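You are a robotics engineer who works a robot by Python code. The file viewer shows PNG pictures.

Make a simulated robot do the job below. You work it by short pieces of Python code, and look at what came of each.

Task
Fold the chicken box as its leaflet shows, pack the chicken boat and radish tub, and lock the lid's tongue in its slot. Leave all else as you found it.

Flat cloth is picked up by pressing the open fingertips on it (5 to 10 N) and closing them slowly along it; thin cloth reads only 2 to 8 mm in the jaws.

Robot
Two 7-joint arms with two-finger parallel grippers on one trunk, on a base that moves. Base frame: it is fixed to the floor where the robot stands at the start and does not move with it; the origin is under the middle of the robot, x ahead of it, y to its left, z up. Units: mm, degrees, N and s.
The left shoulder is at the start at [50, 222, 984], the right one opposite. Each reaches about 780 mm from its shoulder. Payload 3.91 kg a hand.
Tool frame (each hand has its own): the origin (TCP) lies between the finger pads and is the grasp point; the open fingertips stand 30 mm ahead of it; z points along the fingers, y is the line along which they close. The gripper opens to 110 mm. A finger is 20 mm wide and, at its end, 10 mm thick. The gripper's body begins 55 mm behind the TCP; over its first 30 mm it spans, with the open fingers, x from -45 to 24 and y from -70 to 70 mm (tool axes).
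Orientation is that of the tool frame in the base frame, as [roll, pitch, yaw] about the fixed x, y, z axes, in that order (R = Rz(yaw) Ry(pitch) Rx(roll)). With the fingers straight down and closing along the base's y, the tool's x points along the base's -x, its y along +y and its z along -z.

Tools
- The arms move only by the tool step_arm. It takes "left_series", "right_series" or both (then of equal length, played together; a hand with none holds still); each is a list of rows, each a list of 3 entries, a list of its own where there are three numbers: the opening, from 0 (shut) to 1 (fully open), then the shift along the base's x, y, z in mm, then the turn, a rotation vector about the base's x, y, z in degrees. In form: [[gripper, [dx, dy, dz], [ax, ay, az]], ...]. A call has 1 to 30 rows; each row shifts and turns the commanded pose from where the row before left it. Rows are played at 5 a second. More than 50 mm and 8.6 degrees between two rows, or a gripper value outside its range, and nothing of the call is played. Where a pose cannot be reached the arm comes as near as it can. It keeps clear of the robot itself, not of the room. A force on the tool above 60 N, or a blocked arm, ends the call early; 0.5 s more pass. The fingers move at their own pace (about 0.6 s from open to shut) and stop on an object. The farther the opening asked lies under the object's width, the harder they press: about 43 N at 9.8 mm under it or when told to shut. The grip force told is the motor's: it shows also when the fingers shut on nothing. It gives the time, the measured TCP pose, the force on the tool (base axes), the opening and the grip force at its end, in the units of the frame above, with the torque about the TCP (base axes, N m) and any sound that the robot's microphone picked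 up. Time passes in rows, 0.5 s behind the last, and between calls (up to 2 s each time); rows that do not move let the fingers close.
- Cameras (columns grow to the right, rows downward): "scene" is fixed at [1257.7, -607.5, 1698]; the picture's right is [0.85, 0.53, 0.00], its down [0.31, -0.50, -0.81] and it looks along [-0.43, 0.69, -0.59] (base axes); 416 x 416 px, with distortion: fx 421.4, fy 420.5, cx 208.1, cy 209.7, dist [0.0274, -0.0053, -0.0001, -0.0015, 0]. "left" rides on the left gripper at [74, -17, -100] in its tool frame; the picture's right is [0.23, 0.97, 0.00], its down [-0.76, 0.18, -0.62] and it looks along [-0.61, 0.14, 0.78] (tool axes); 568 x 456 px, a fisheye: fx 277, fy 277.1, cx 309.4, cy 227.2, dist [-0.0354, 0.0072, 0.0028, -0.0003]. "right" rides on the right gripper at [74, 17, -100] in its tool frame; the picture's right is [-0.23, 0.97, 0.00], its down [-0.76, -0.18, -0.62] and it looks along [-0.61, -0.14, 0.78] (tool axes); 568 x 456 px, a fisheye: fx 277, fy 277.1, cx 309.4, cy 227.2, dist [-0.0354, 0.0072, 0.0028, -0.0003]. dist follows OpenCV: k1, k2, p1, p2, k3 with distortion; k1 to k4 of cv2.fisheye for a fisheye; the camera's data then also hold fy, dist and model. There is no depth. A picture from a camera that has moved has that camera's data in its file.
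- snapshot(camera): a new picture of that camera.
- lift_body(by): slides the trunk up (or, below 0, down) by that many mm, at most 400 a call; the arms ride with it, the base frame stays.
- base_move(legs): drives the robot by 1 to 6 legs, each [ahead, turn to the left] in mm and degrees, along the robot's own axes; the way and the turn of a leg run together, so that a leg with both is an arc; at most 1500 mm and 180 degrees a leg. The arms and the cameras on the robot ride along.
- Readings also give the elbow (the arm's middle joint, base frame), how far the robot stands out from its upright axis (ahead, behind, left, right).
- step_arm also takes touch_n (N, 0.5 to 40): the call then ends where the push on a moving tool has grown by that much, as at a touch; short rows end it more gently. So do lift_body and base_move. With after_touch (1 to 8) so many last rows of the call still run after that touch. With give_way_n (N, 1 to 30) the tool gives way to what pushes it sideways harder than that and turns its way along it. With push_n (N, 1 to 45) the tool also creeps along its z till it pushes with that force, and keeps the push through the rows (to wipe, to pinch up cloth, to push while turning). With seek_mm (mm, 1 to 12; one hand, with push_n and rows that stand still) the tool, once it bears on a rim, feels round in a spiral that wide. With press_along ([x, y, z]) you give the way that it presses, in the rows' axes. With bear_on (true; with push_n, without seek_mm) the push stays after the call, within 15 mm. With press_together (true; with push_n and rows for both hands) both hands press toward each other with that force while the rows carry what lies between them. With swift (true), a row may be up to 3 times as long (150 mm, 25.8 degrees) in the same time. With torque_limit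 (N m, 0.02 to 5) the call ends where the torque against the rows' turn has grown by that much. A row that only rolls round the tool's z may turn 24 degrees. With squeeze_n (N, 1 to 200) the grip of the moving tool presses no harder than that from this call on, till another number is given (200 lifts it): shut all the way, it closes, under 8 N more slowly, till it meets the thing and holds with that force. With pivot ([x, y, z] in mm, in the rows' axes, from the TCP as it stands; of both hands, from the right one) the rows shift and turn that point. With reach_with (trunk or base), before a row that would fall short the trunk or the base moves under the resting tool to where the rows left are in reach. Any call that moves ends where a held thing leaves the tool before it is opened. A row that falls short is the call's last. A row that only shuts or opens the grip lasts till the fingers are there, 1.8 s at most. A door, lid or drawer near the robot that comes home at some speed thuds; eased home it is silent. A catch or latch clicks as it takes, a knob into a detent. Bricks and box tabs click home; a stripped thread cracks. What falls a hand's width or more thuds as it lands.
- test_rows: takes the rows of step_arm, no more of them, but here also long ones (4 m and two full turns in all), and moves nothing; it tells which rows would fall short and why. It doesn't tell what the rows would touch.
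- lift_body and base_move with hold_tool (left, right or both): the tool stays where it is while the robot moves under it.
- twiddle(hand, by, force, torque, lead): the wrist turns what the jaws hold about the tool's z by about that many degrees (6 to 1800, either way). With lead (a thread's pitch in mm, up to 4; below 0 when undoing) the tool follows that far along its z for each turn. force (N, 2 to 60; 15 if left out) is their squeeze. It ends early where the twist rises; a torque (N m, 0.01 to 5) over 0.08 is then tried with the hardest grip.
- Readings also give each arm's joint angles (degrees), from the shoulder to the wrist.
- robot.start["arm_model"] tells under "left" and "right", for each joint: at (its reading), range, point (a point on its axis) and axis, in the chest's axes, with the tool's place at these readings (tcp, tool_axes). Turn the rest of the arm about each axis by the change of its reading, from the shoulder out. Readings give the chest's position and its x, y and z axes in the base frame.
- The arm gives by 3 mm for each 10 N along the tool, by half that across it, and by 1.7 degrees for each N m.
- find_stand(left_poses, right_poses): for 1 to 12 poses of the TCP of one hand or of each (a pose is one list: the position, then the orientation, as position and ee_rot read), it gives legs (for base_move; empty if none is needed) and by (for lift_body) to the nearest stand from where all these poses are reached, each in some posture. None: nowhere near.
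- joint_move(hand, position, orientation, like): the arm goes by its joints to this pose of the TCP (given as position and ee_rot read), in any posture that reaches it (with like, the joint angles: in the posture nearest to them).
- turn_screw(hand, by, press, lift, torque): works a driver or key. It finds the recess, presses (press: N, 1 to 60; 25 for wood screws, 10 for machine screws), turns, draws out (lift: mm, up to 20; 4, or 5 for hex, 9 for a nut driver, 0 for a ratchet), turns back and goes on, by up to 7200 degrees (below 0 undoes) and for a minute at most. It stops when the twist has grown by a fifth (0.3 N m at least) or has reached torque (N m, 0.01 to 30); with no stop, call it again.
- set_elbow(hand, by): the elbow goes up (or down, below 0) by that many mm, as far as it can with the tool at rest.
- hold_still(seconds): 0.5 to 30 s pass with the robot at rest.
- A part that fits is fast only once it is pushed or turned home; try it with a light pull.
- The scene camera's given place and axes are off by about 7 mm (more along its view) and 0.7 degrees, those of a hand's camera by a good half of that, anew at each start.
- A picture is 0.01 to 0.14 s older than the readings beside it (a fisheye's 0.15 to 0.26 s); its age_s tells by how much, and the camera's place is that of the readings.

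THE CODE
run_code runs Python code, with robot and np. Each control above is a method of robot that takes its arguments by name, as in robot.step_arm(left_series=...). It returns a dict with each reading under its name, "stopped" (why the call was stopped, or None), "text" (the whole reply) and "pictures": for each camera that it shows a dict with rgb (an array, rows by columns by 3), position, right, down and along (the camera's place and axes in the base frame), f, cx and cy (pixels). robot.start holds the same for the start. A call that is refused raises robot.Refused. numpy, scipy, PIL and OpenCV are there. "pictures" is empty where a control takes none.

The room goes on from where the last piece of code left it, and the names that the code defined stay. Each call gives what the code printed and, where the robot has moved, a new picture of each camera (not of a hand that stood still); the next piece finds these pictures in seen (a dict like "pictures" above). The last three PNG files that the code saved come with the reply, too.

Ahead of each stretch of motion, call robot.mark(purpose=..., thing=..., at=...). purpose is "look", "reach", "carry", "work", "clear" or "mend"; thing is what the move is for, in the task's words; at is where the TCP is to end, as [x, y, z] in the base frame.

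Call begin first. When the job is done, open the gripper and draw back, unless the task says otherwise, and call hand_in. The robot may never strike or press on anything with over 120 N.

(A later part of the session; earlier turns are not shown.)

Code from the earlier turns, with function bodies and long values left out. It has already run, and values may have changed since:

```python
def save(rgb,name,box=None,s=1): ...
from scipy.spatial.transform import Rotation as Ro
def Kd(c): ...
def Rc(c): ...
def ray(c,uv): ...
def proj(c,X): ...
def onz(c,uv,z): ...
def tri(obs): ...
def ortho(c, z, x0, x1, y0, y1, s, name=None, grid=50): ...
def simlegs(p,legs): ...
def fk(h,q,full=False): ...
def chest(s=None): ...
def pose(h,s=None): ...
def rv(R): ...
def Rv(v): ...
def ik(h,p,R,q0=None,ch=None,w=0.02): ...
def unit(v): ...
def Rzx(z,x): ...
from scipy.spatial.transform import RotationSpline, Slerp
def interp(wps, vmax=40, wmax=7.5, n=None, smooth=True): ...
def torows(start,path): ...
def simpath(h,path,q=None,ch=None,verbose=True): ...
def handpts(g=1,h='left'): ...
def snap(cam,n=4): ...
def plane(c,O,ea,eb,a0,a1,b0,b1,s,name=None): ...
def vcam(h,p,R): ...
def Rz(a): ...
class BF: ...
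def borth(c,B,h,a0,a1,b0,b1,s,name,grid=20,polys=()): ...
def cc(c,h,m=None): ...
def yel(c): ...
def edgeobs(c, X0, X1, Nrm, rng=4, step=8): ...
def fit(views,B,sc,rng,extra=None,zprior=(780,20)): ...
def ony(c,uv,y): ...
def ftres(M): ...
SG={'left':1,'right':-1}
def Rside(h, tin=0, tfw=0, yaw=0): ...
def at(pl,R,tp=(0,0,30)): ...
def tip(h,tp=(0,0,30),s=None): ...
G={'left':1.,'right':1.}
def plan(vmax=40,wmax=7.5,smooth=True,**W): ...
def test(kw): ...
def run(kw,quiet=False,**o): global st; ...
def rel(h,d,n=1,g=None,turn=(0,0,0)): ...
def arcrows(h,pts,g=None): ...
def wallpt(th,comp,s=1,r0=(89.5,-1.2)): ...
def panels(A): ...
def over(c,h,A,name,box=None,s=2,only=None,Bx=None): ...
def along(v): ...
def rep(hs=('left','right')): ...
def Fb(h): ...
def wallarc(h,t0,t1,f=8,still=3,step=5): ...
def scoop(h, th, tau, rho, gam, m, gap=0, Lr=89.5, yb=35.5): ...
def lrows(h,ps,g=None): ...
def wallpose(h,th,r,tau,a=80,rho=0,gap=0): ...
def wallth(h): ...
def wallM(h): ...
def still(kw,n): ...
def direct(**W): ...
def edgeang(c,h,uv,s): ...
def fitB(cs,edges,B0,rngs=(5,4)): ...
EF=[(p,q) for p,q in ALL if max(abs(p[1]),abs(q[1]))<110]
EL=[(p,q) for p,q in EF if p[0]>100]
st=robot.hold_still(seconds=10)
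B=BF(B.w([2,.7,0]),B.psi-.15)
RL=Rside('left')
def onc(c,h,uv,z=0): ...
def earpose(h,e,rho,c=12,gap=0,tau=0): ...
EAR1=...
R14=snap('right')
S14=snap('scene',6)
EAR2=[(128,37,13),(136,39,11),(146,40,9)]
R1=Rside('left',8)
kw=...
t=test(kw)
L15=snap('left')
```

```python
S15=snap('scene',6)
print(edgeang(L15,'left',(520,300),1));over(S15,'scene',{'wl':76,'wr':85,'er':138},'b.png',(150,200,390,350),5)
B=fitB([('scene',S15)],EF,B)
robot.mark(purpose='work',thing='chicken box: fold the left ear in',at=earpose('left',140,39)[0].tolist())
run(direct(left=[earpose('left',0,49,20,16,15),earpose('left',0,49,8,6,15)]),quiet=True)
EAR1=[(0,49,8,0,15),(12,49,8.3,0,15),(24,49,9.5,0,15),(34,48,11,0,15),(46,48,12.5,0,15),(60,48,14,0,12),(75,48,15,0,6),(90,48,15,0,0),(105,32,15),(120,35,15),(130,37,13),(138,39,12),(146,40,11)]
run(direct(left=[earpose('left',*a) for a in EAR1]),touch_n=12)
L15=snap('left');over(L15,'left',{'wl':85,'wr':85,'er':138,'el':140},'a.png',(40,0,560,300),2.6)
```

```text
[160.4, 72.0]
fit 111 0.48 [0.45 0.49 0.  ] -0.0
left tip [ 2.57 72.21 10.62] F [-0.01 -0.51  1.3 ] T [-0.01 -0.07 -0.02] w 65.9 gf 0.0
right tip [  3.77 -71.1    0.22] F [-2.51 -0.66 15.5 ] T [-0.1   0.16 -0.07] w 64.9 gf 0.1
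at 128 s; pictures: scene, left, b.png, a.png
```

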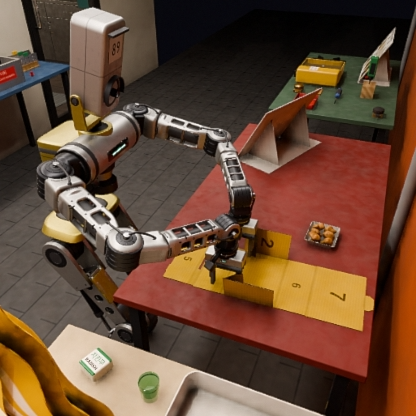

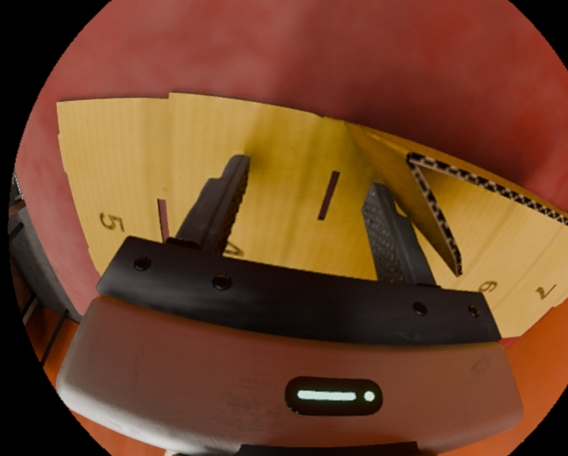

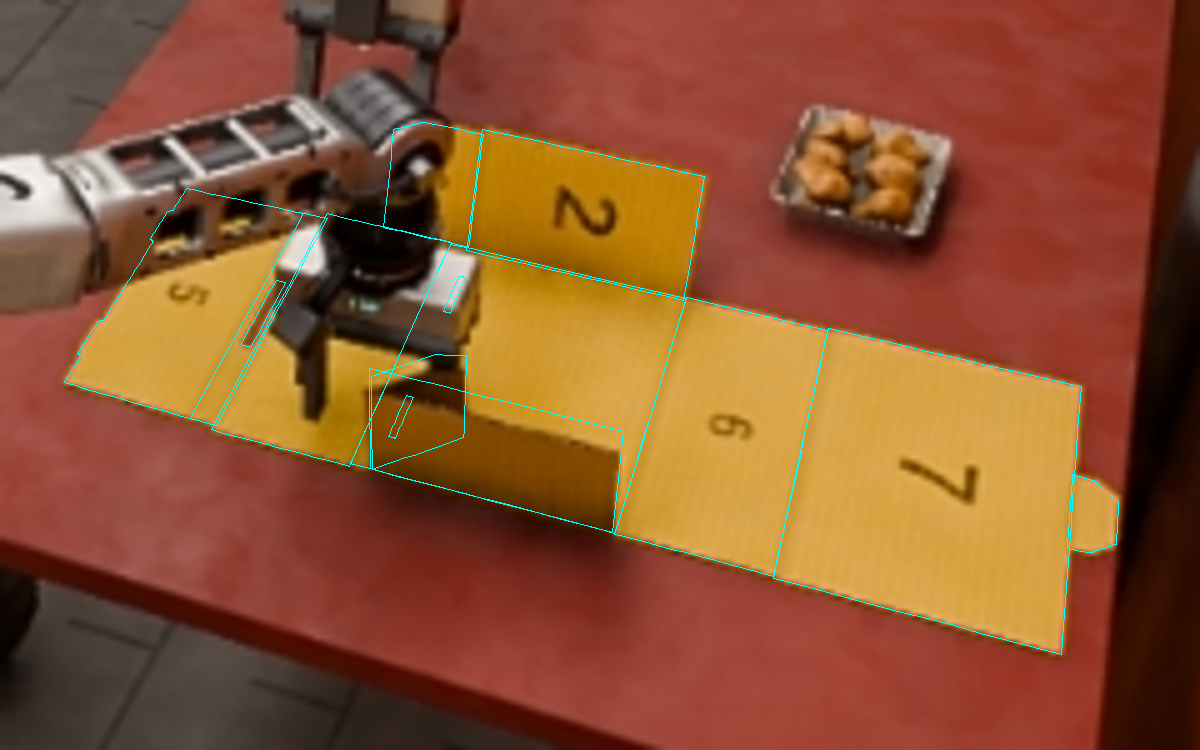

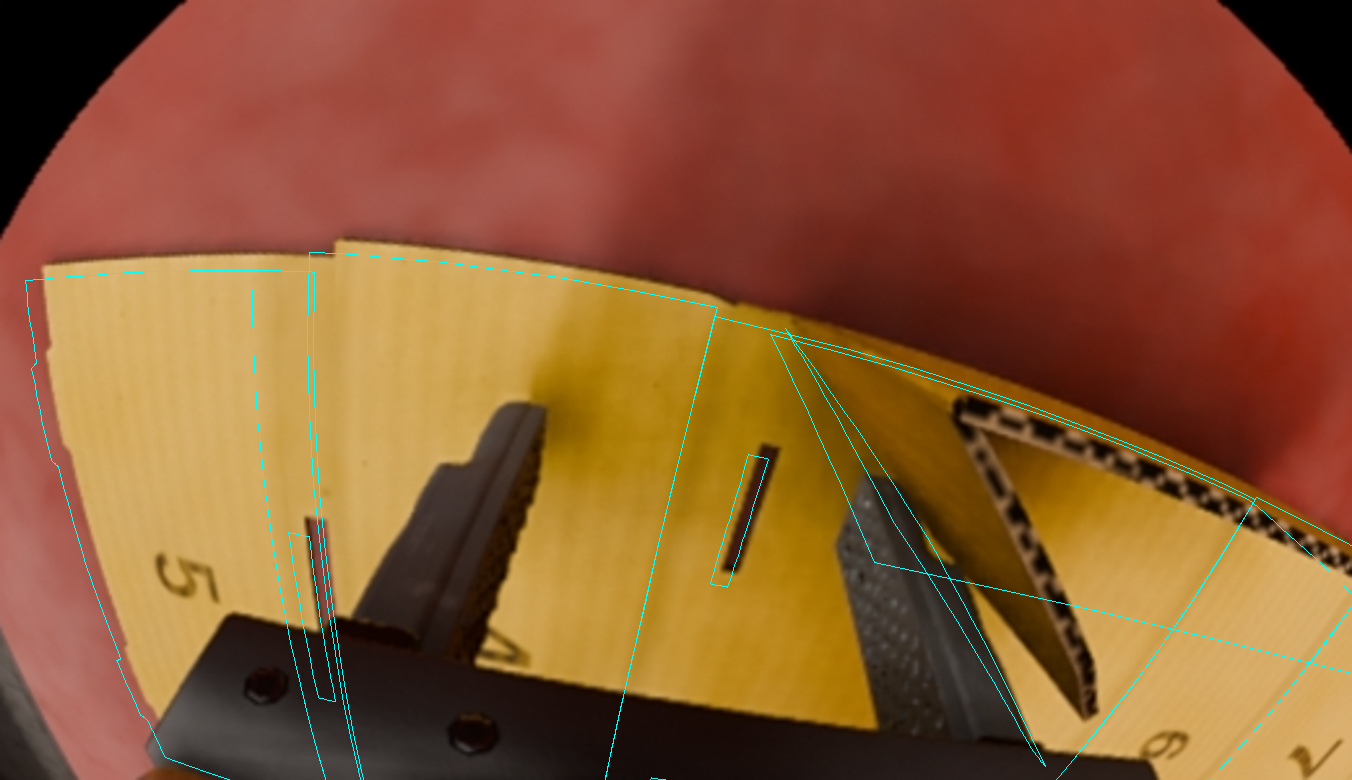

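```python
RL=Rside('left');RRt=Rside('right')
def RF(tau=0,rho=0,gam=0): return Rv([0,-tau,0])@Rz(gam)@Rv([-rho,0,0])@Rzx([0,0,-1],[1,0,0])
R0=B.R@RF(0,0,1.5);R1=Rside('left',15)
sl=Slerp([0,1],Ro.from_matrix([RRt,R0]));Rh=sl(.3).as_matrix()
kw,paths=plan(vmax=25,wmax=8,left=[(at([-22,58,25],RL),RL,.6),(at([-48,52,62],RL),RL,.6),(at([-35,45,108],RL),RL,.6),(at([40,42,122],Rside('left',8)),Rside('left',8),.8),(at([88,42,100],R1),R1,.8),(at([88,42,15],R1),R1,.8)],
 right=[(at([0,-68,25],RRt),RRt,.6),(at([-25,-56,32],RRt),RRt,.6),(at([-65,-52,38],RRt),RRt,.6),(at([-125,-54,45],Rh),Rh,.6),(at([-205,-54,30],R0),R0,.6)])
print(len(paths['left']),test(kw))
o=simpath('right',paths['right'],verbose=False);print(o[-1]);print(simpath('left',paths['left'],verbose=False)[-1])
def frontpose(f,tau,rho,gam,m,gap=0,Lr=188.5,b=-20,w=65):
    R=RF(tau,rho,gam);t=np.radians(f)
    K=np.array([-Lr*np.cos(t)-1.5*np.sin(t)-gap,b,-1.5+Lr*np.sin(t)-1.5*np.cos(t)])
    return K-R@np.array([10,-(w/2+3),30-m]),R
def W(pr,g): return B.w(pr[0]),B.R@pr[1],g
pp=[W(frontpose(f,tau,7,0,10),.6) for f,tau in[(3,0),(6,10),(10,20),(16,25),(25,25),(35,25),(45,25),(55,25),(65,25),(75,25),(85,25),(95,25)]]
simpath('right',pp,o[-1][0])
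print(test({'right_series':torows(pose('right'),paths['right'][::2]+[paths['right'][-1]]+pp)}))
```

```text
16 every row is in reach
(array([ 78.3 ,  38.26, -96.94, 130.34,  73.85, -85.29, -89.14]), np.float64(0.00018033144183997237), np.float64(0.0))
(array([ 75.9 ,   0.48, -80.6 ,  36.44,  86.67, -75.43, -55.65]), np.float64(0.0014463043449694484), np.float64(0.0))
0 [612.73 150.62 814.42] [  75.99   32.25 -100.33  124.47   70.52  -89.37  -86.35] 0.0 0.0
1 [609.47 149.87 822.16] [  76.39   31.83 -102.45  131.37   59.92  -92.18  -77.92] 0.0 0.0
2 [607.62 149.45 832.43] [  76.61   30.26 -105.23  137.05   49.44  -97.19  -70.24] 0.0 0.0
3 [610.22 150.05 850.08] [  79.     29.12 -105.83  139.98   47.28 -100.3   -66.83] 0.0 0.0
4 [620.11 152.3  877.87] [  82.49   30.05 -101.11  140.38   53.55 -101.09  -69.08] 0.0 0.0
5 [635.91 155.91 906.45] [  86.18   31.24  -96.25  138.97   59.88 -101.17  -72.87] 0.0 0.0
6 [656.3  160.56 931.79] [  89.35   32.32  -92.35  135.78   64.82 -100.74  -77.77] 0.0 0.0
7 [680.68 166.12 953.11] [  91.47   32.96  -89.29  131.11   67.96 -100.28  -83.48] 0.0 0.0
8 [708.29 172.42 969.77] [ 92.97  32.95 -87.44 125.29  69.59 -99.42 -89.43] 0.0 0.0
9 [738.31 179.26 981.25] [ 94.04  32.27 -86.72 118.61  70.12 -97.97 -95.31] 0.0 0.0
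10 [769.81 186.45 987.21] [  94.49   30.94  -86.68  111.31   69.83  -96.05 -100.99] 0.0 0.0
11 [801.85 193.75 987.48] [  94.46   29.04  -87.18  103.55   69.1   -93.56 -106.34] 0.0 0.0
every row is in reach
at 128 s; pictures: scene
```

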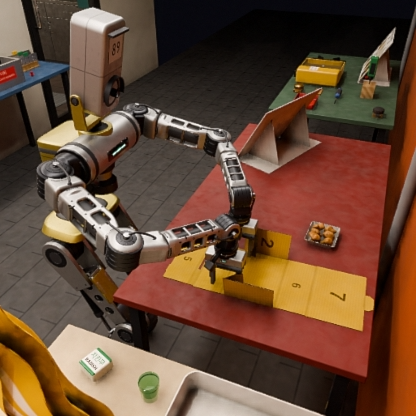

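```python
robot.mark(purpose='reach',thing='chicken box: front wall',at=at([-205,-54,-3],R0).tolist())
run(kw)
L16=snap('left');R16=snap('right');S16=snap('scene',6)
A={'wl':75,'wr':75,'er':80,'el':80}
fitB([('scene',S16)],EL,B);fitB([('right',R16)],EF,B)
over(L16,'left',A,'a.png',(0,0,560,300),2.4);over(R16,'right',A,'b.png',(40,0,560,300),2.6);over(S16,'scene',A,'c.png',(150,200,390,350),5)
```

```text
left tip [89.44 42.98 14.87] F [ 0.55 -0.74 -0.8 ] T [ 0.01 -0.01  0.01] w 88.2 gf 0.1
right tip [-205.3   -53.59   22.02] F [-0.38 -0.32  0.4 ] T [ 0.03  0.   -0.01] w 64.9 gf 0.2
fit 72 0.11 [14.1  -6.35  0.  ] 1.16
numpy/_core/_methods.py:222: RuntimeWarning: Degrees of freedom <= 0 for slice
  ret = _var(a, axis=axis, dtype=dtype, out=out, ddof=ddof,
numpy/_core/_methods.py:180: RuntimeWarning: invalid value encountered in divide
  arrmean = um.true_divide(arrmean, div, out=arrmean,
numpy/_core/_methods.py:214: RuntimeWarning: invalid value encountered in scalar divide
  ret = ret.dtype.type(ret / rcount)
fit 0 nan [0. 0. 0.] 0.0
at 132 s; pictures: scene, right, left, a.png, b.png, c.png
```

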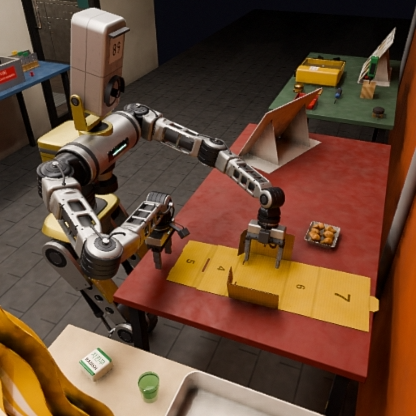

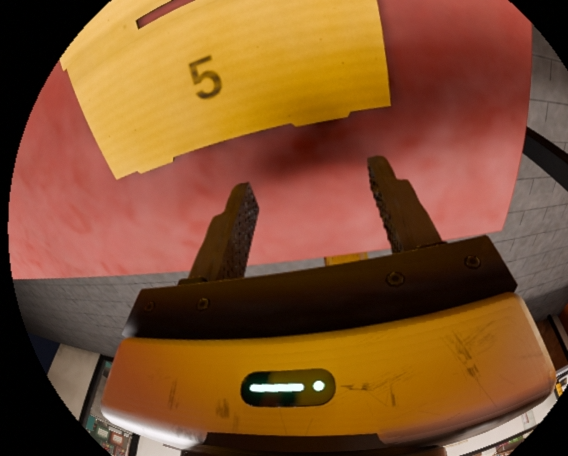

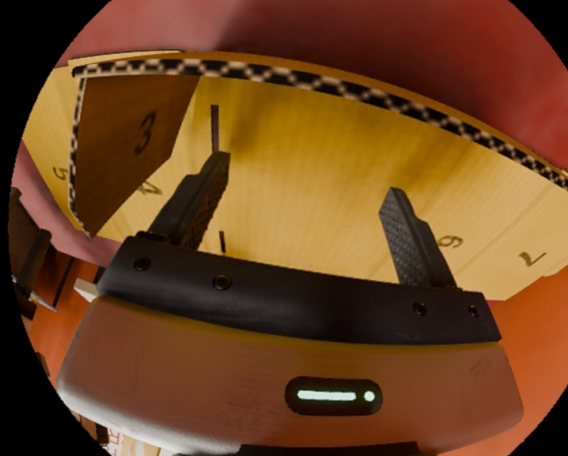

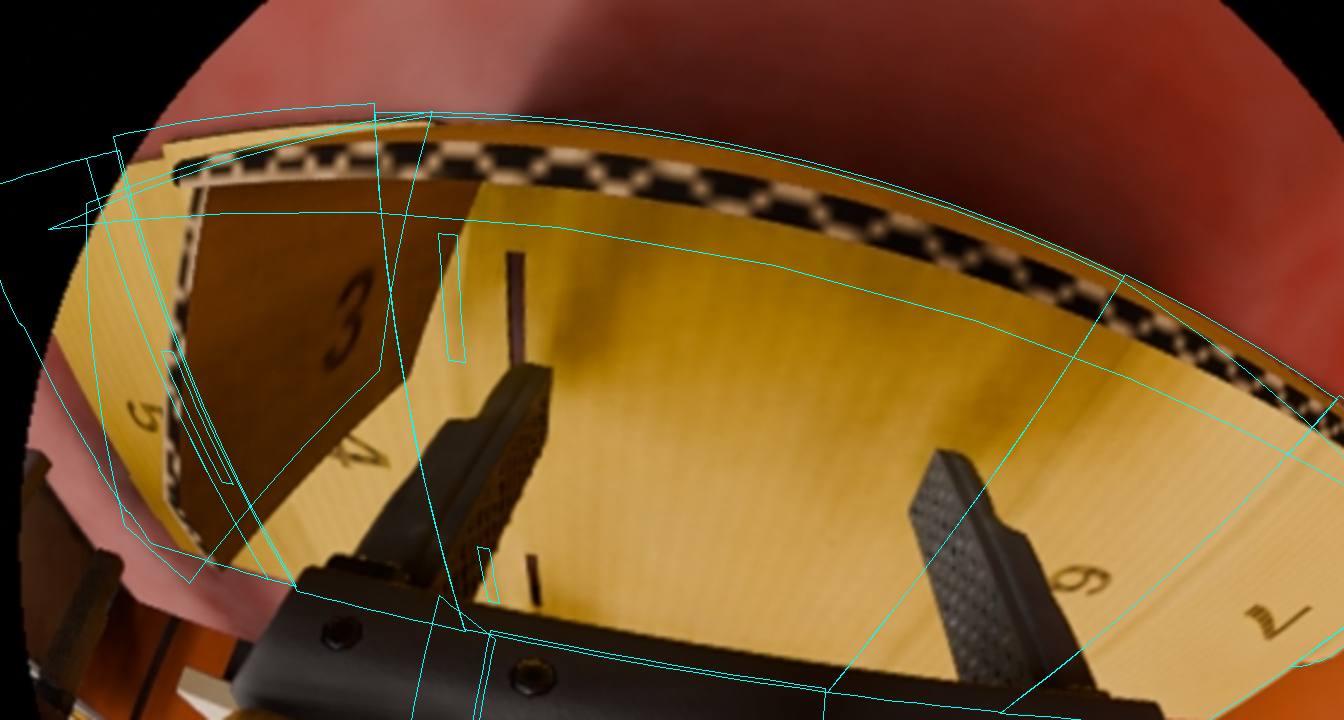

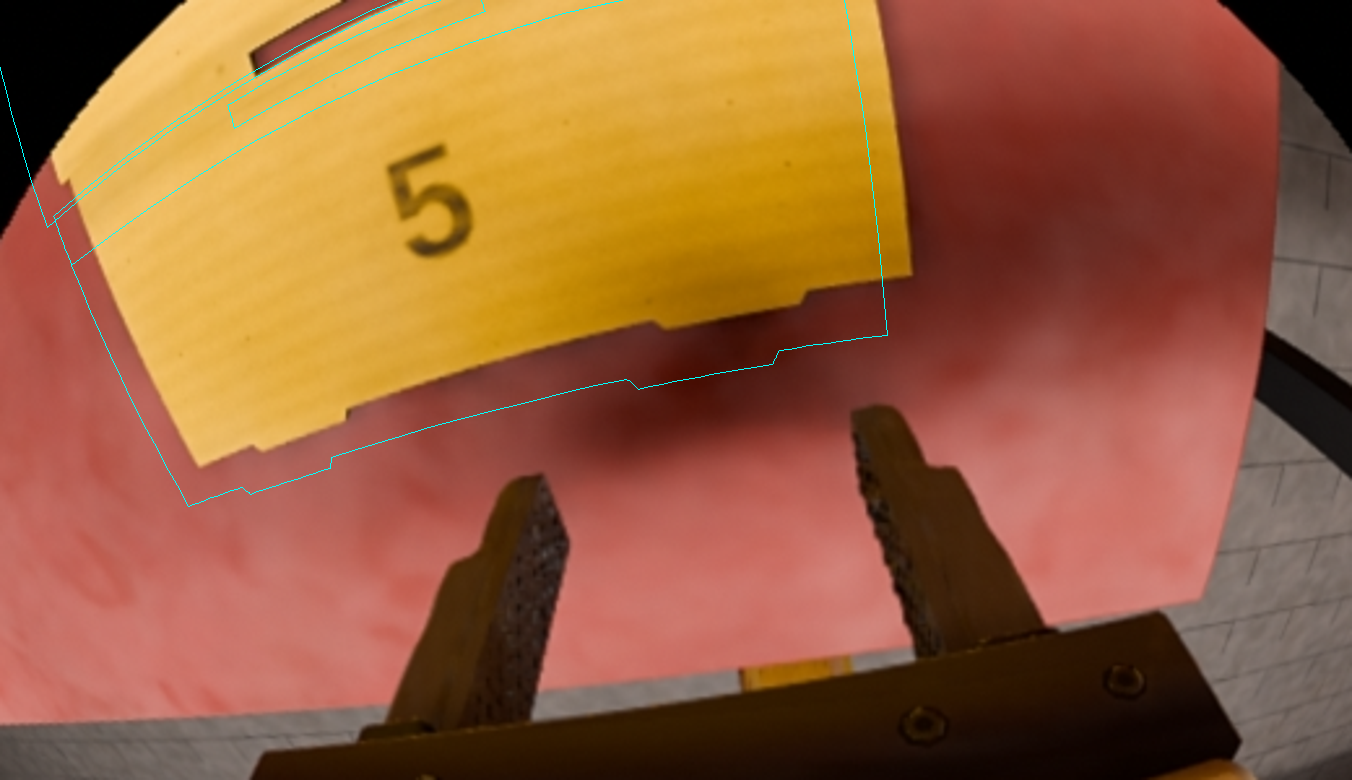

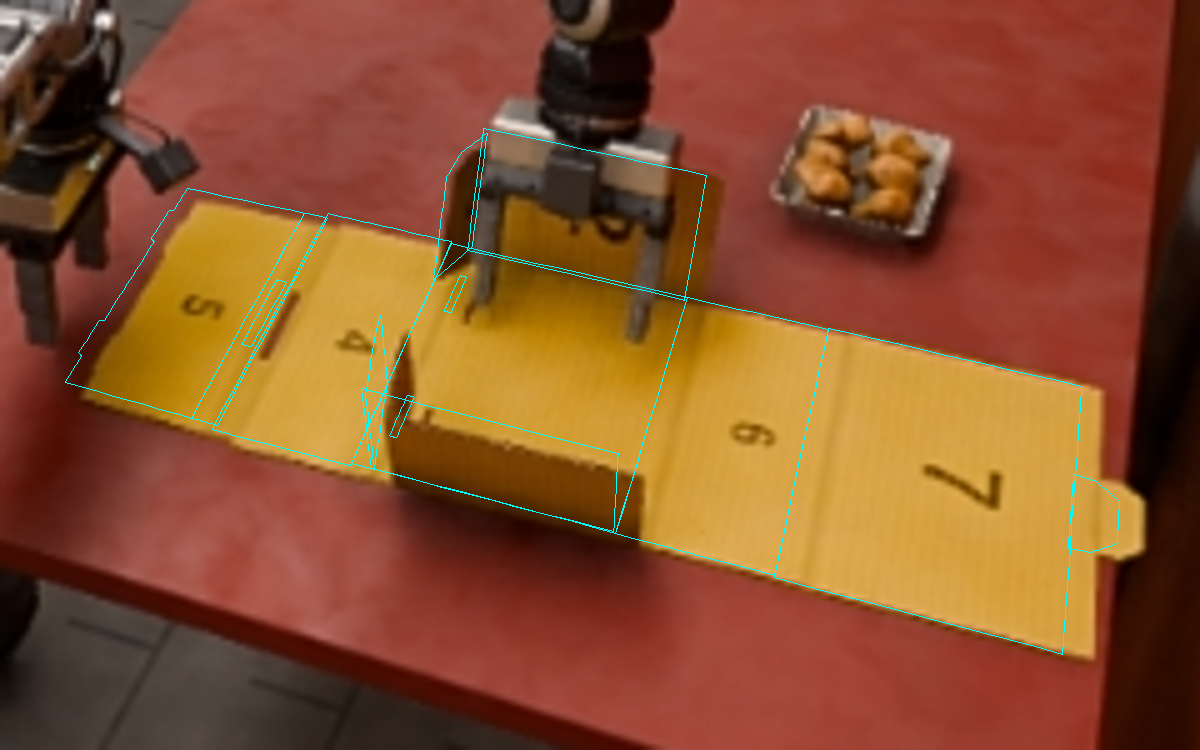

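```python
B=fitB([('scene',S16)],EL,B);B=fitB([('scene',S16)],EF,B,(3,3));fitB([('right',R16)],EF,B,(8,5))
RL=Rside('left');RRt=Rside('right');R0=B.R@RF(0,0,1.5);R1=Rside('left',15)
robot.mark(purpose='work',thing='chicken box: hold the floor panel down',at=at([86,42,2.6],R1).tolist())
kw,_=plan(vmax=12,left=[(at([87,42,10],R1),R1,.8)],right=[(at([-203,-54,6],R0),R0,.6)]);run(kw)
run(rel('left',[0,0,-14],4),touch_n=3,quiet=True)
run(rel('left',[0,0,0],4),push_n=22,bear_on=True)
robot.mark(purpose='work',thing='chicken box: fold the front wall up',at=B.w([-15,-80,205]).tolist())
run(rel('right',[-203-tip('right')[0],0,-17],6),touch_n=3)
k=rel('right',[4,0,-1],2);k['right_series']+=rel('right',[0,0,0],4)['right_series']
run(k,push_n=8,press_along=along([1,0,0]))
FSEQ=[(0,0,0,1.5,0,1.9),(1.35,0,3.5,1.5,4.15,1.9),(2.7,0,7,1.5,8.3,1.7),(3.2,3,7,-1,8.3,-.5),(4.5,11,7,-1.5,8.3,-.5),(6.5,19,7,-1.5,8.3,-.5),(9,25,7,-1.5,8.3,0)]
if abs(tip('right')[0]+199.5)<3.5 and Fb('right')[0]<-5:
    run(lrows('right',[frontpose(*a) for a in FSEQ]),push_n=7.5,press_along=along([1,0,0]))
S17=snap('scene',6);over(S17,'scene',dict(A,f=9),'c.png',(150,200,390,350),5)
```

```text
fit 72 0.11 [14.1  -6.35  0.  ] 1.16
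fit 123 0.13 [-0.31  0.4   0.  ] -0.07
fit 29 2.49 [-1.81 -2.86  0.  ] -0.28
left tip [85.81 41.93 10.96] F [ 0.07 -0.53  0.8 ] T [-0.02  0.    0.  ] w 88.2 gf 0.0
right tip [-203.29  -55.44    5.02] F [ 0.05 -1.04  0.3 ] T [ 0.03  0.04 -0.02] w 64.9 gf 0.1
left tip [87.1  39.49  2.02] F [-2.55  3.88 13.95] T [ 0.22  0.23 -0.05] w 88.3 gf 0.4
right tip [-204.5   -53.26    8.12] F [ 0.06 -0.28 -0.09] T [0.01 0.01 0.  ] w 64.9 gf 0.0
left tip [86.34 40.65  1.11] F [-3.99  7.17 19.8 ] T [ 0.23  0.26 -0.08] w 88.3 gf 0.8
right tip [-204.38  -53.41   -3.38] F [-0.63  1.19  1.3 ] T [0.06 0.04 0.02] w 64.9 gf 0.2
  >> ["stopped in row 5 (right hand): the force on the tool changed by as much as was asked; the commanded pose now lies on the row's line, as far along as t"]
left tip [86.61 40.44  1.09] F [-2.01  5.   20.26] T [ 0.18  0.27 -0.03] w 88.3 gf 0.8
right tip [-198.56  -54.84   -4.08] F [-7.56 -2.01  5.31] T [ 0.03  0.2  -0.07] w 65.0 gf 0.7
left tip [88.11 39.03  1.41] F [ 3.24  4.76 20.6 ] T [0.2  0.36 0.09] w 87.8 gf 0.1
right tip [-190.98  -55.16   16.26] F [-9.19 -3.39  0.5 ] T [-0.03  0.18  0.29] w 64.8 gf 0.1
at 140 s; pictures: scene, right, left, c.png
```

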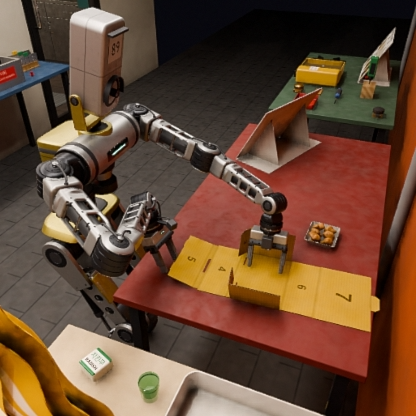

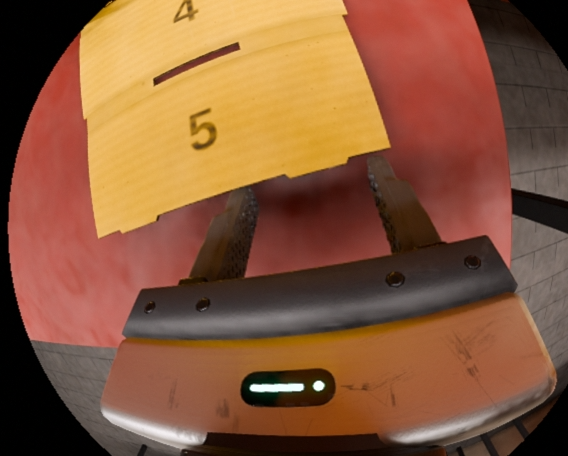

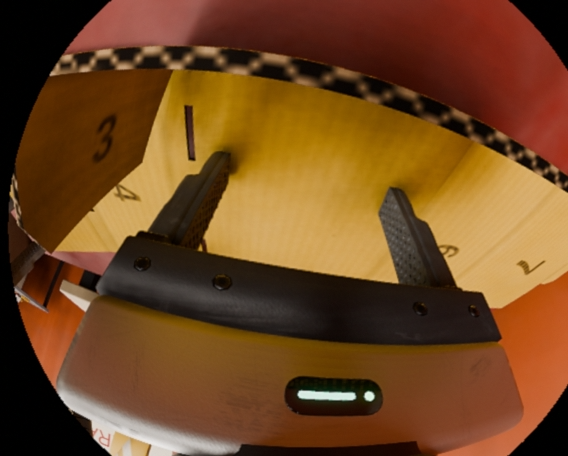

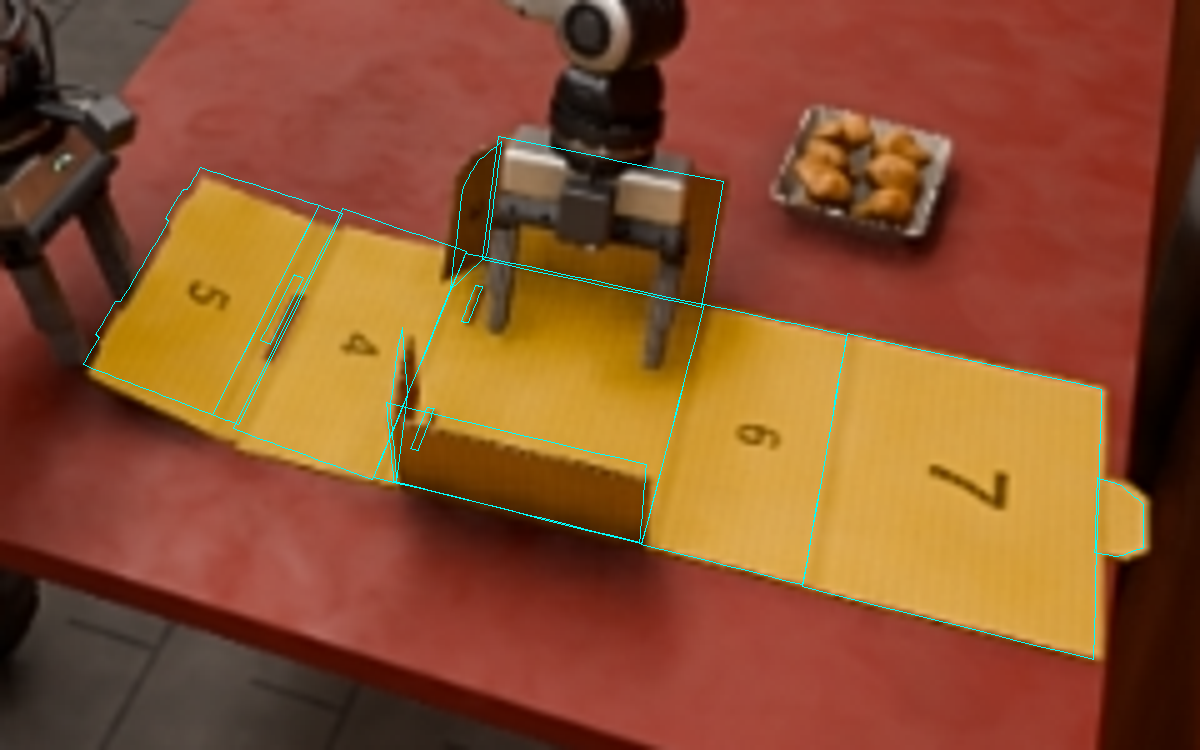

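```python
def f2(s=None):
    s=s or st
    return tip('right',(10,-(s['right_grip_width']/2+3),30),s)
def pol(): t=f2();return round(float(np.hypot(t[0],t[2]+1.5)),1),round(float(np.degrees(np.arctan2(t[2]+1.5,-t[0]))),1)
print(f2(),pol())
w=[W(frontpose(f,25,7,-1.5,m,gap,b=-20),.6) for f,m,gap in[(14,8.3,0),(21,8.5,.5),(29,9,1),(38,10,1.5),(47,12,2),(56,14,2),(65,16,2)]]
run(still(direct(right=w),2));print(f2(),pol())
S17=snap('scene',6);over(S17,'scene',dict(A,f=62,s=4,i=4),'c.png',(150,200,390,350),5)
```

```text
[-179.68  -20.16   16.67] (180.6, 5.8)
left tip [88.13 38.91  1.41] F [ 1.84  4.92 21.78] T [0.2  0.34 0.05] w 87.8 gf 0.1
right tip [-82.01 -56.93 153.15] F [-1.06 -0.09 -0.23] T [-0.03  0.03  0.03] w 64.8 gf 0.1
[-69.97 -22.18 154.04] (170.6, 65.8)
at 143 s; pictures: scene, right, c.png
```

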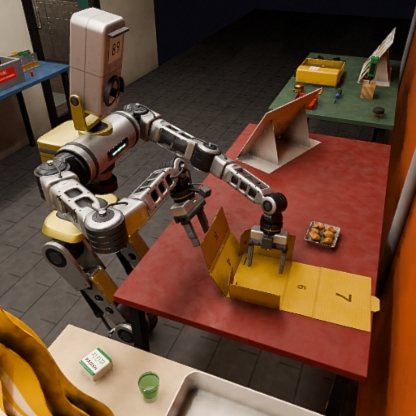

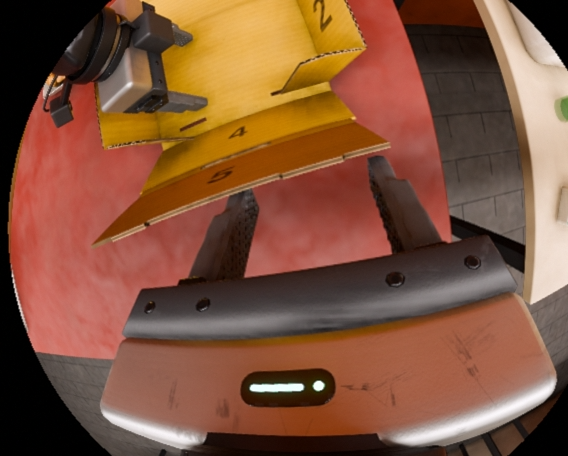

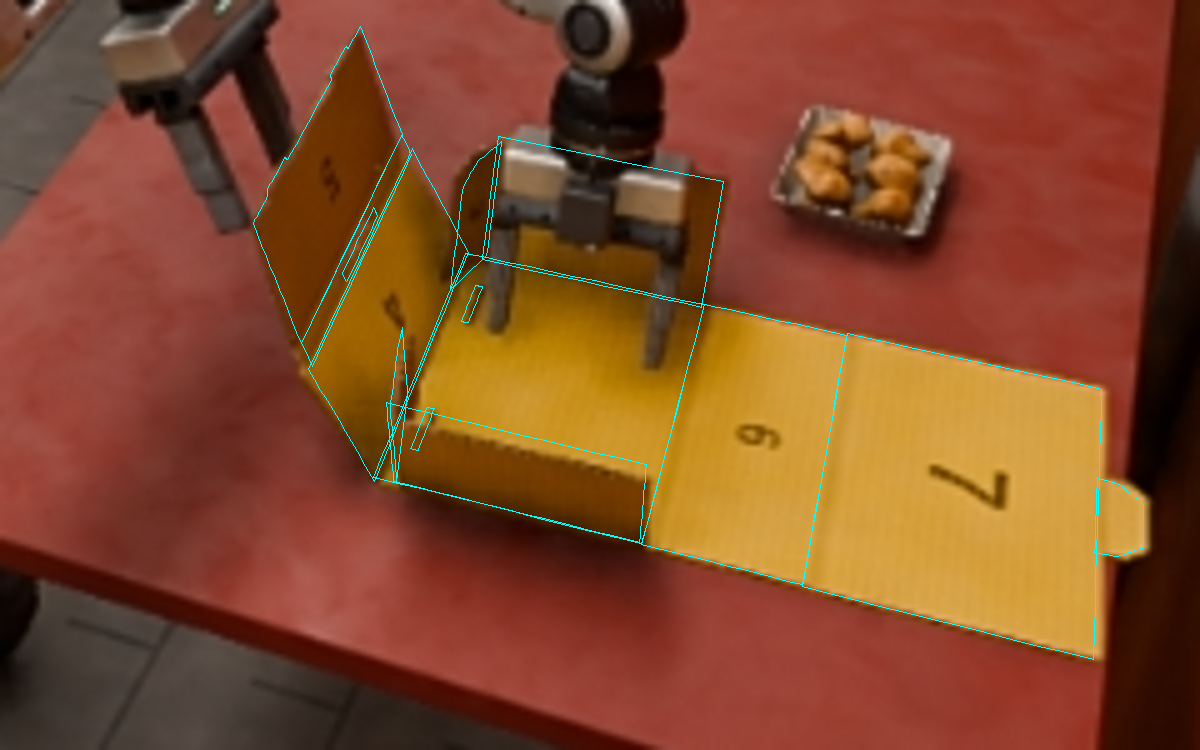

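```python
def tp2(a,c,tau,g=1.,b=-28,x=10,rho=0,gam=0):
    R=B.R@RF(tau,rho,gam);return at([a,b,c],R,(x,-(g*55+3),30)),R,g
def pl(r,th): return -r*np.cos(np.radians(th)),r*np.sin(np.radians(th))-1.5
cp,cR=chest();T,Aq,pts=fk('left',st['left_joint angles'],True);el,wr=B.l(cR@pts[3]+cp),B.l(cR@pts[5]+cp);j5=B.l(cR@pts[4]+cp)
X=np.array([pl(188,97)[0],101,pl(188,97)[1]]);print(el,j5,wr,np.linalg.norm(np.cross(X-wr,unit(j5-wr))))
w=[tp2(*pl(r,th),25,g,b,10,rho,gam) for r,th,g,b,rho,gam in[(172,70,.67,-23,7,-1.5),(174,74,.74,-24,6,-1.2),(176,78,.81,-25,5,-1),(178,82,.88,-26,3.5,-.6),(179,86,.94,-27,2,-.3),(180,90,1,-28,0,0)]]
run(still(direct(right=w),2));print(f2(),pol())
S17=snap('scene',6);R17=snap('right');over(S17,'scene',dict(A,f=84,s=6,i=6),'c.png',(170,170,340,330),6);over(R17,'right',dict(A,f=84,s=6,i=6),'b.png',(0,0,560,300),2.4)
```

```text
[-167.57  220.41  262.26] [-79.7  192.23 242.68] [ 88.59  96.35 213.99] 46.909580136334476
left tip [88.11 38.81  1.41] F [ 1.63  4.95 21.61] T [0.19 0.3  0.05] w 87.8 gf 0.1
right tip [ -9.53 -84.72 175.41] F [-0.79 -0.01 -0.02] T [0.01 0.06 0.08] w 109.9 gf 0.1
[ -0.42 -26.78 179.62] (181.1, 89.9)
at 145 s; pictures: scene, right, c.png, b.png
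```

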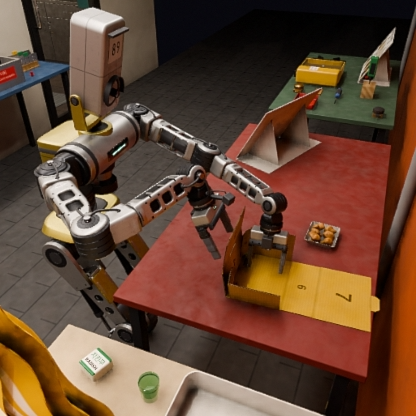

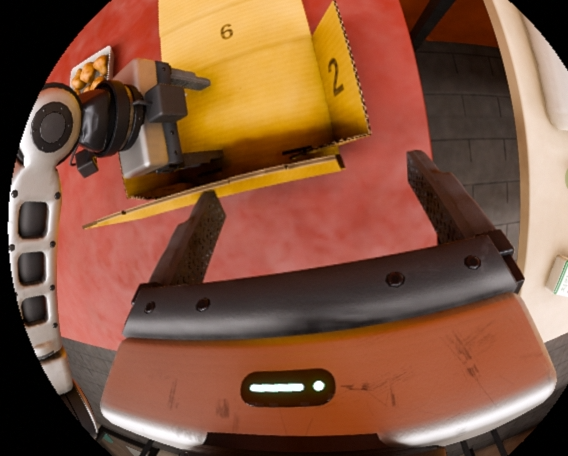

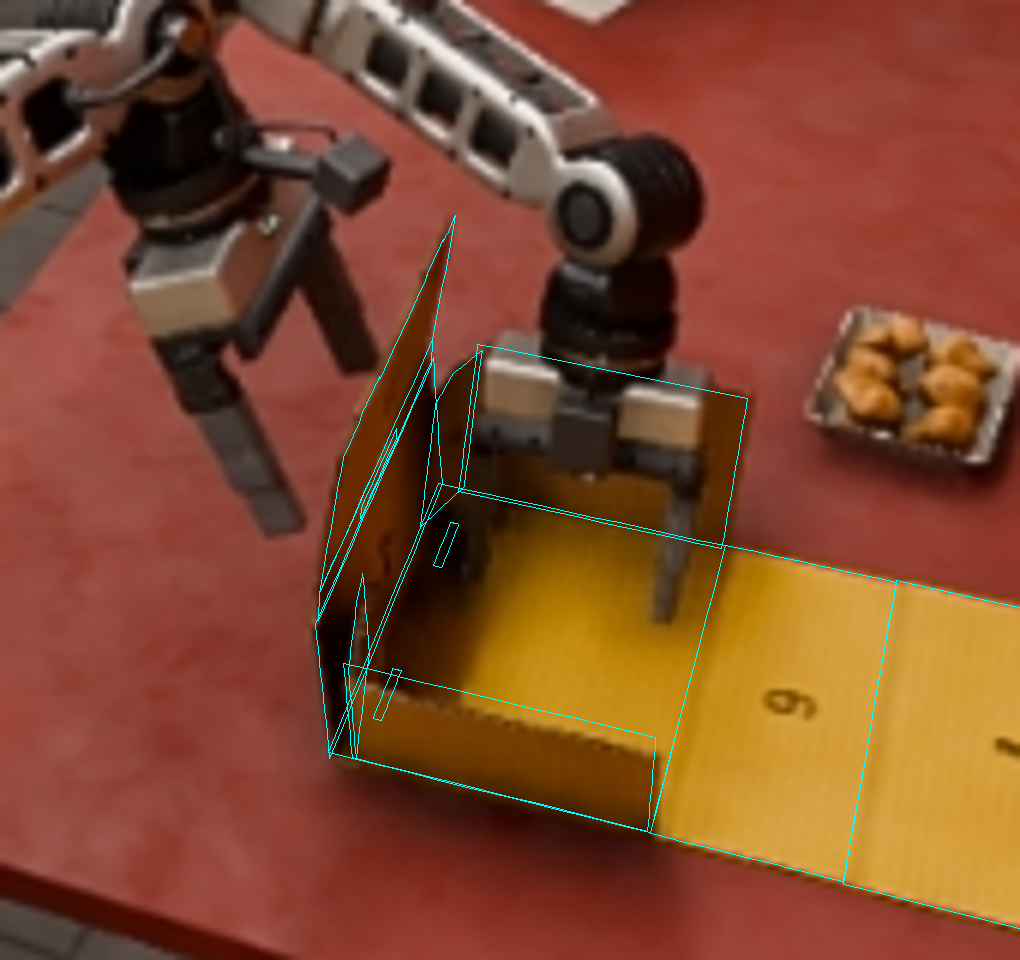

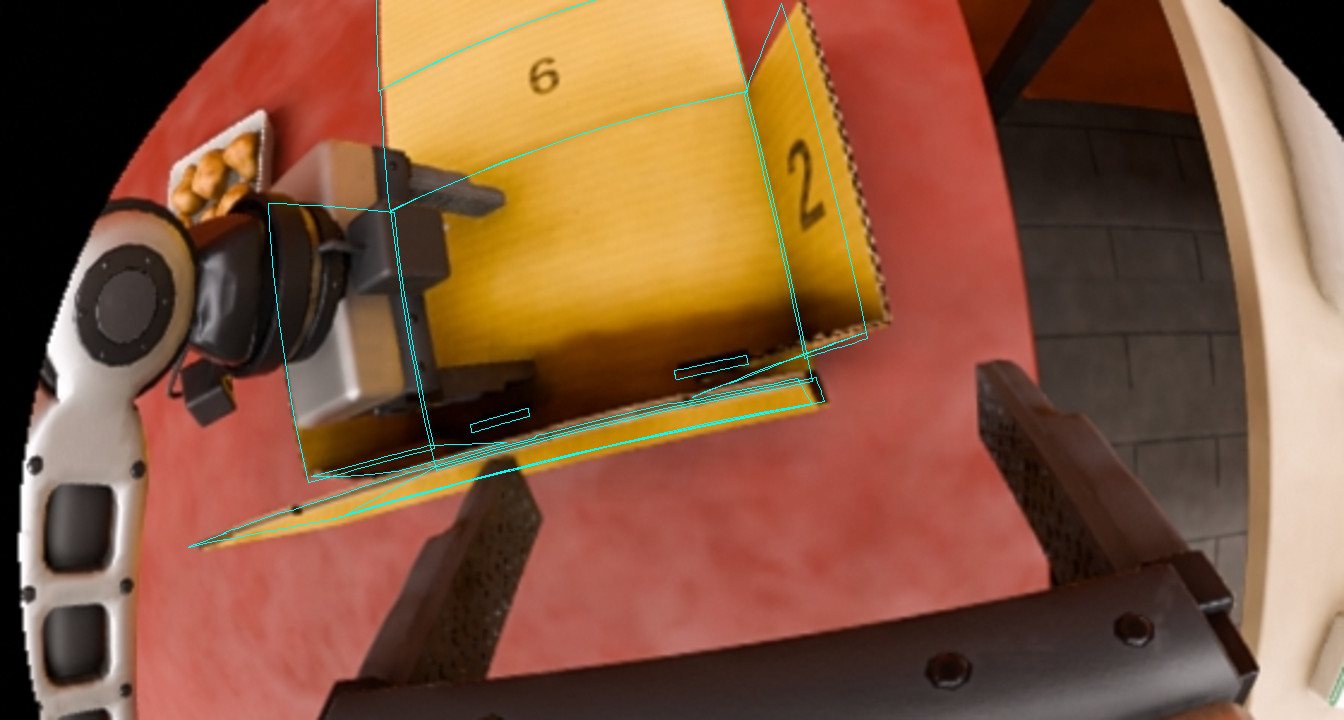

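```python
robot.mark(purpose='work',thing='chicken box: roll the inner wall over',at=B.w([28,-65,34]).tolist())
w=[tp2(6,183,27),tp2(12,187,29),tp2(15,189.5,30),tp2(17,190.8,30)]
run(still(direct(right=w),3));print(f2(),pol())
S17=snap('scene',6);R17=snap('right');over(S17,'scene',dict(A,f=86,s=6,i=6),'c.png',(200,190,290,290),10);over(R17,'right',None,'b.png',(120,130,320,270),6)
```

```text
left tip [88.11 38.81  1.41] F [ 1.9   4.92 22.  ] T [0.2  0.34 0.06] w 87.8 gf 0.2
right tip [  7.17 -86.7  185.52] F [-0.86 -0.07  0.4 ] T [0.04 0.03 0.05] w 109.9 gf 0.0
[ 15.48 -28.72 190.83] (193.0, 94.6)
at 146 s; pictures: scene, right, c.png, b.png
```

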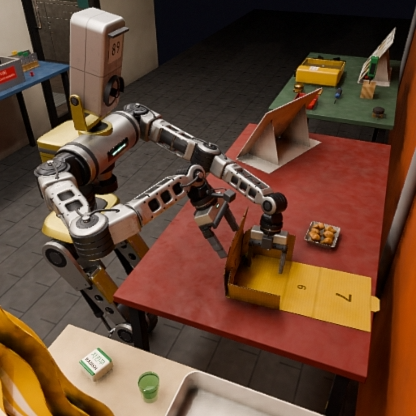

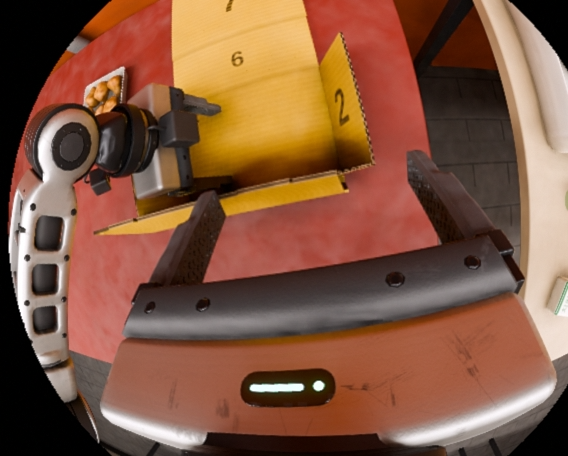

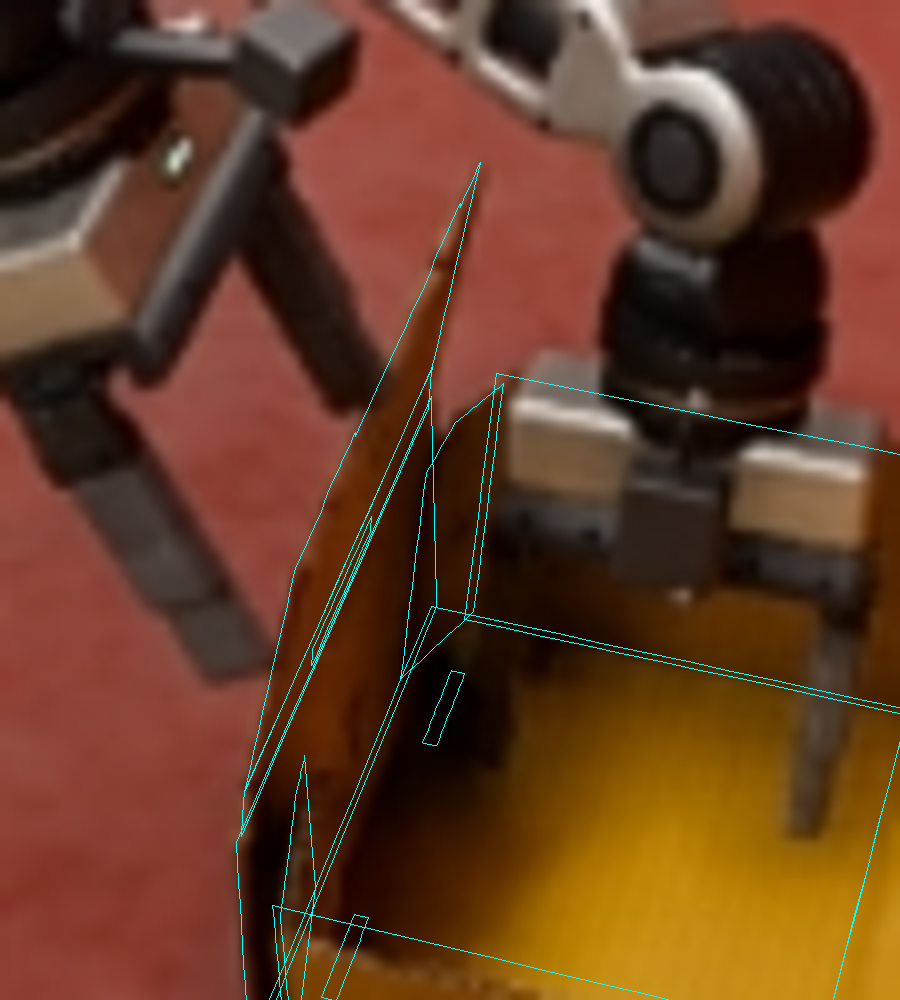

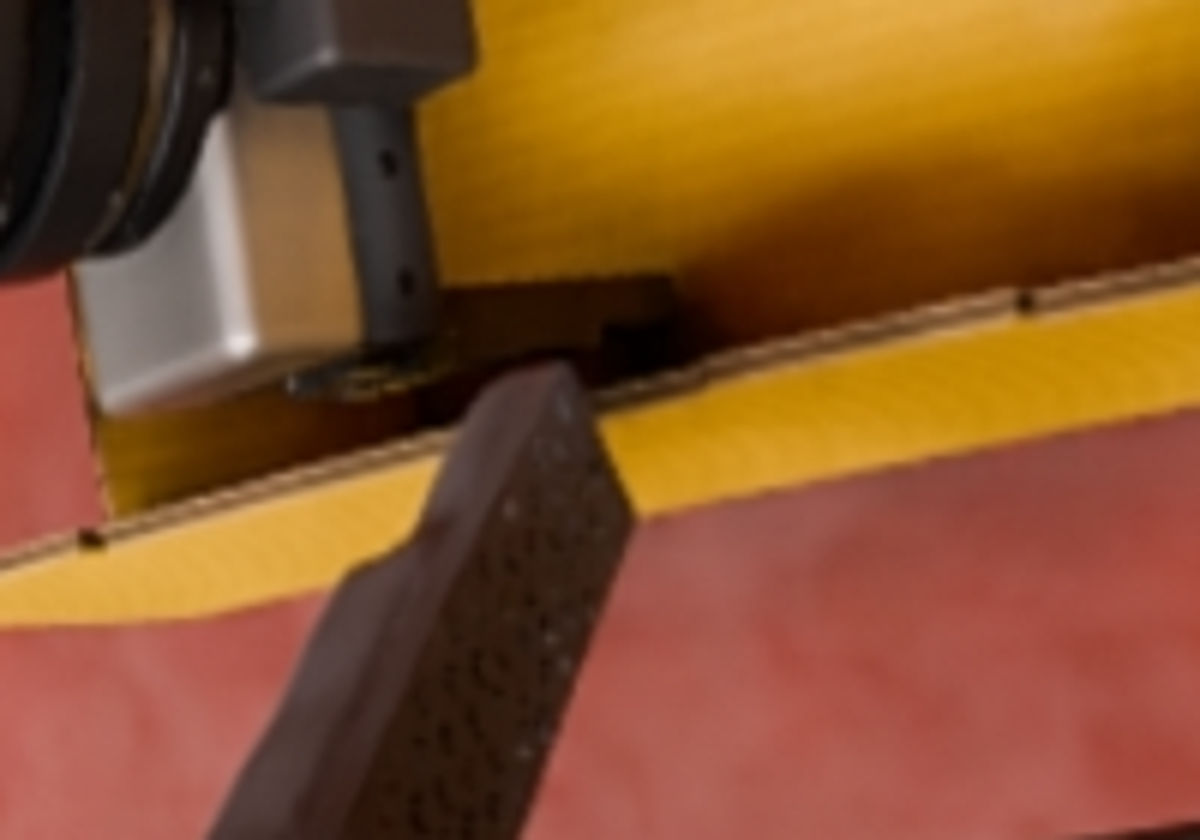

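```python
print(edgeang(R17,'right',(362,100),-1),edgeang(R17,'right',(373,162),-1))
w=[tp2(9,187,30,b=-35.5,x=2.5),tp2(10,184.5,25,b=-35.5,x=2.5),tp2(12,182,20,b=-35.5,x=2.5),tp2(15,179,15,b=-35.5,x=2.5),tp2(19,176,10,b=-35.5,x=2.5)]
kw=still(direct(right=w),3);print(test(kw))
run(kw,touch_n=25);print(tip('right',(2.5,-58,30)))
S17=snap('scene',6);R17=snap('right');A.update(wr=70,wl=73,f=77,s=26,i=10);over(S17,'scene',A,'c.png',(200,190,290,310),8);over(R17,'right',A,'b.png',(60,30,460,270),3.3)
```

```text
[-52.9, 68.7] [-55.7, 70.4]
every row is in reach
left tip [87.96 38.78  1.42] F [ 3.17  4.11 21.49] T [0.19 0.34 0.04] w 87.8 gf 0.1
right tip [ 17.33 -92.06 179.97] F [-0.12  2.36  5.84] T [ 0.39 -0.04  0.01] w 109.9 gf 0.0
[ 19.88 -34.08 181.3 ]
at 148 s; pictures: scene, right, c.png, b.png
```

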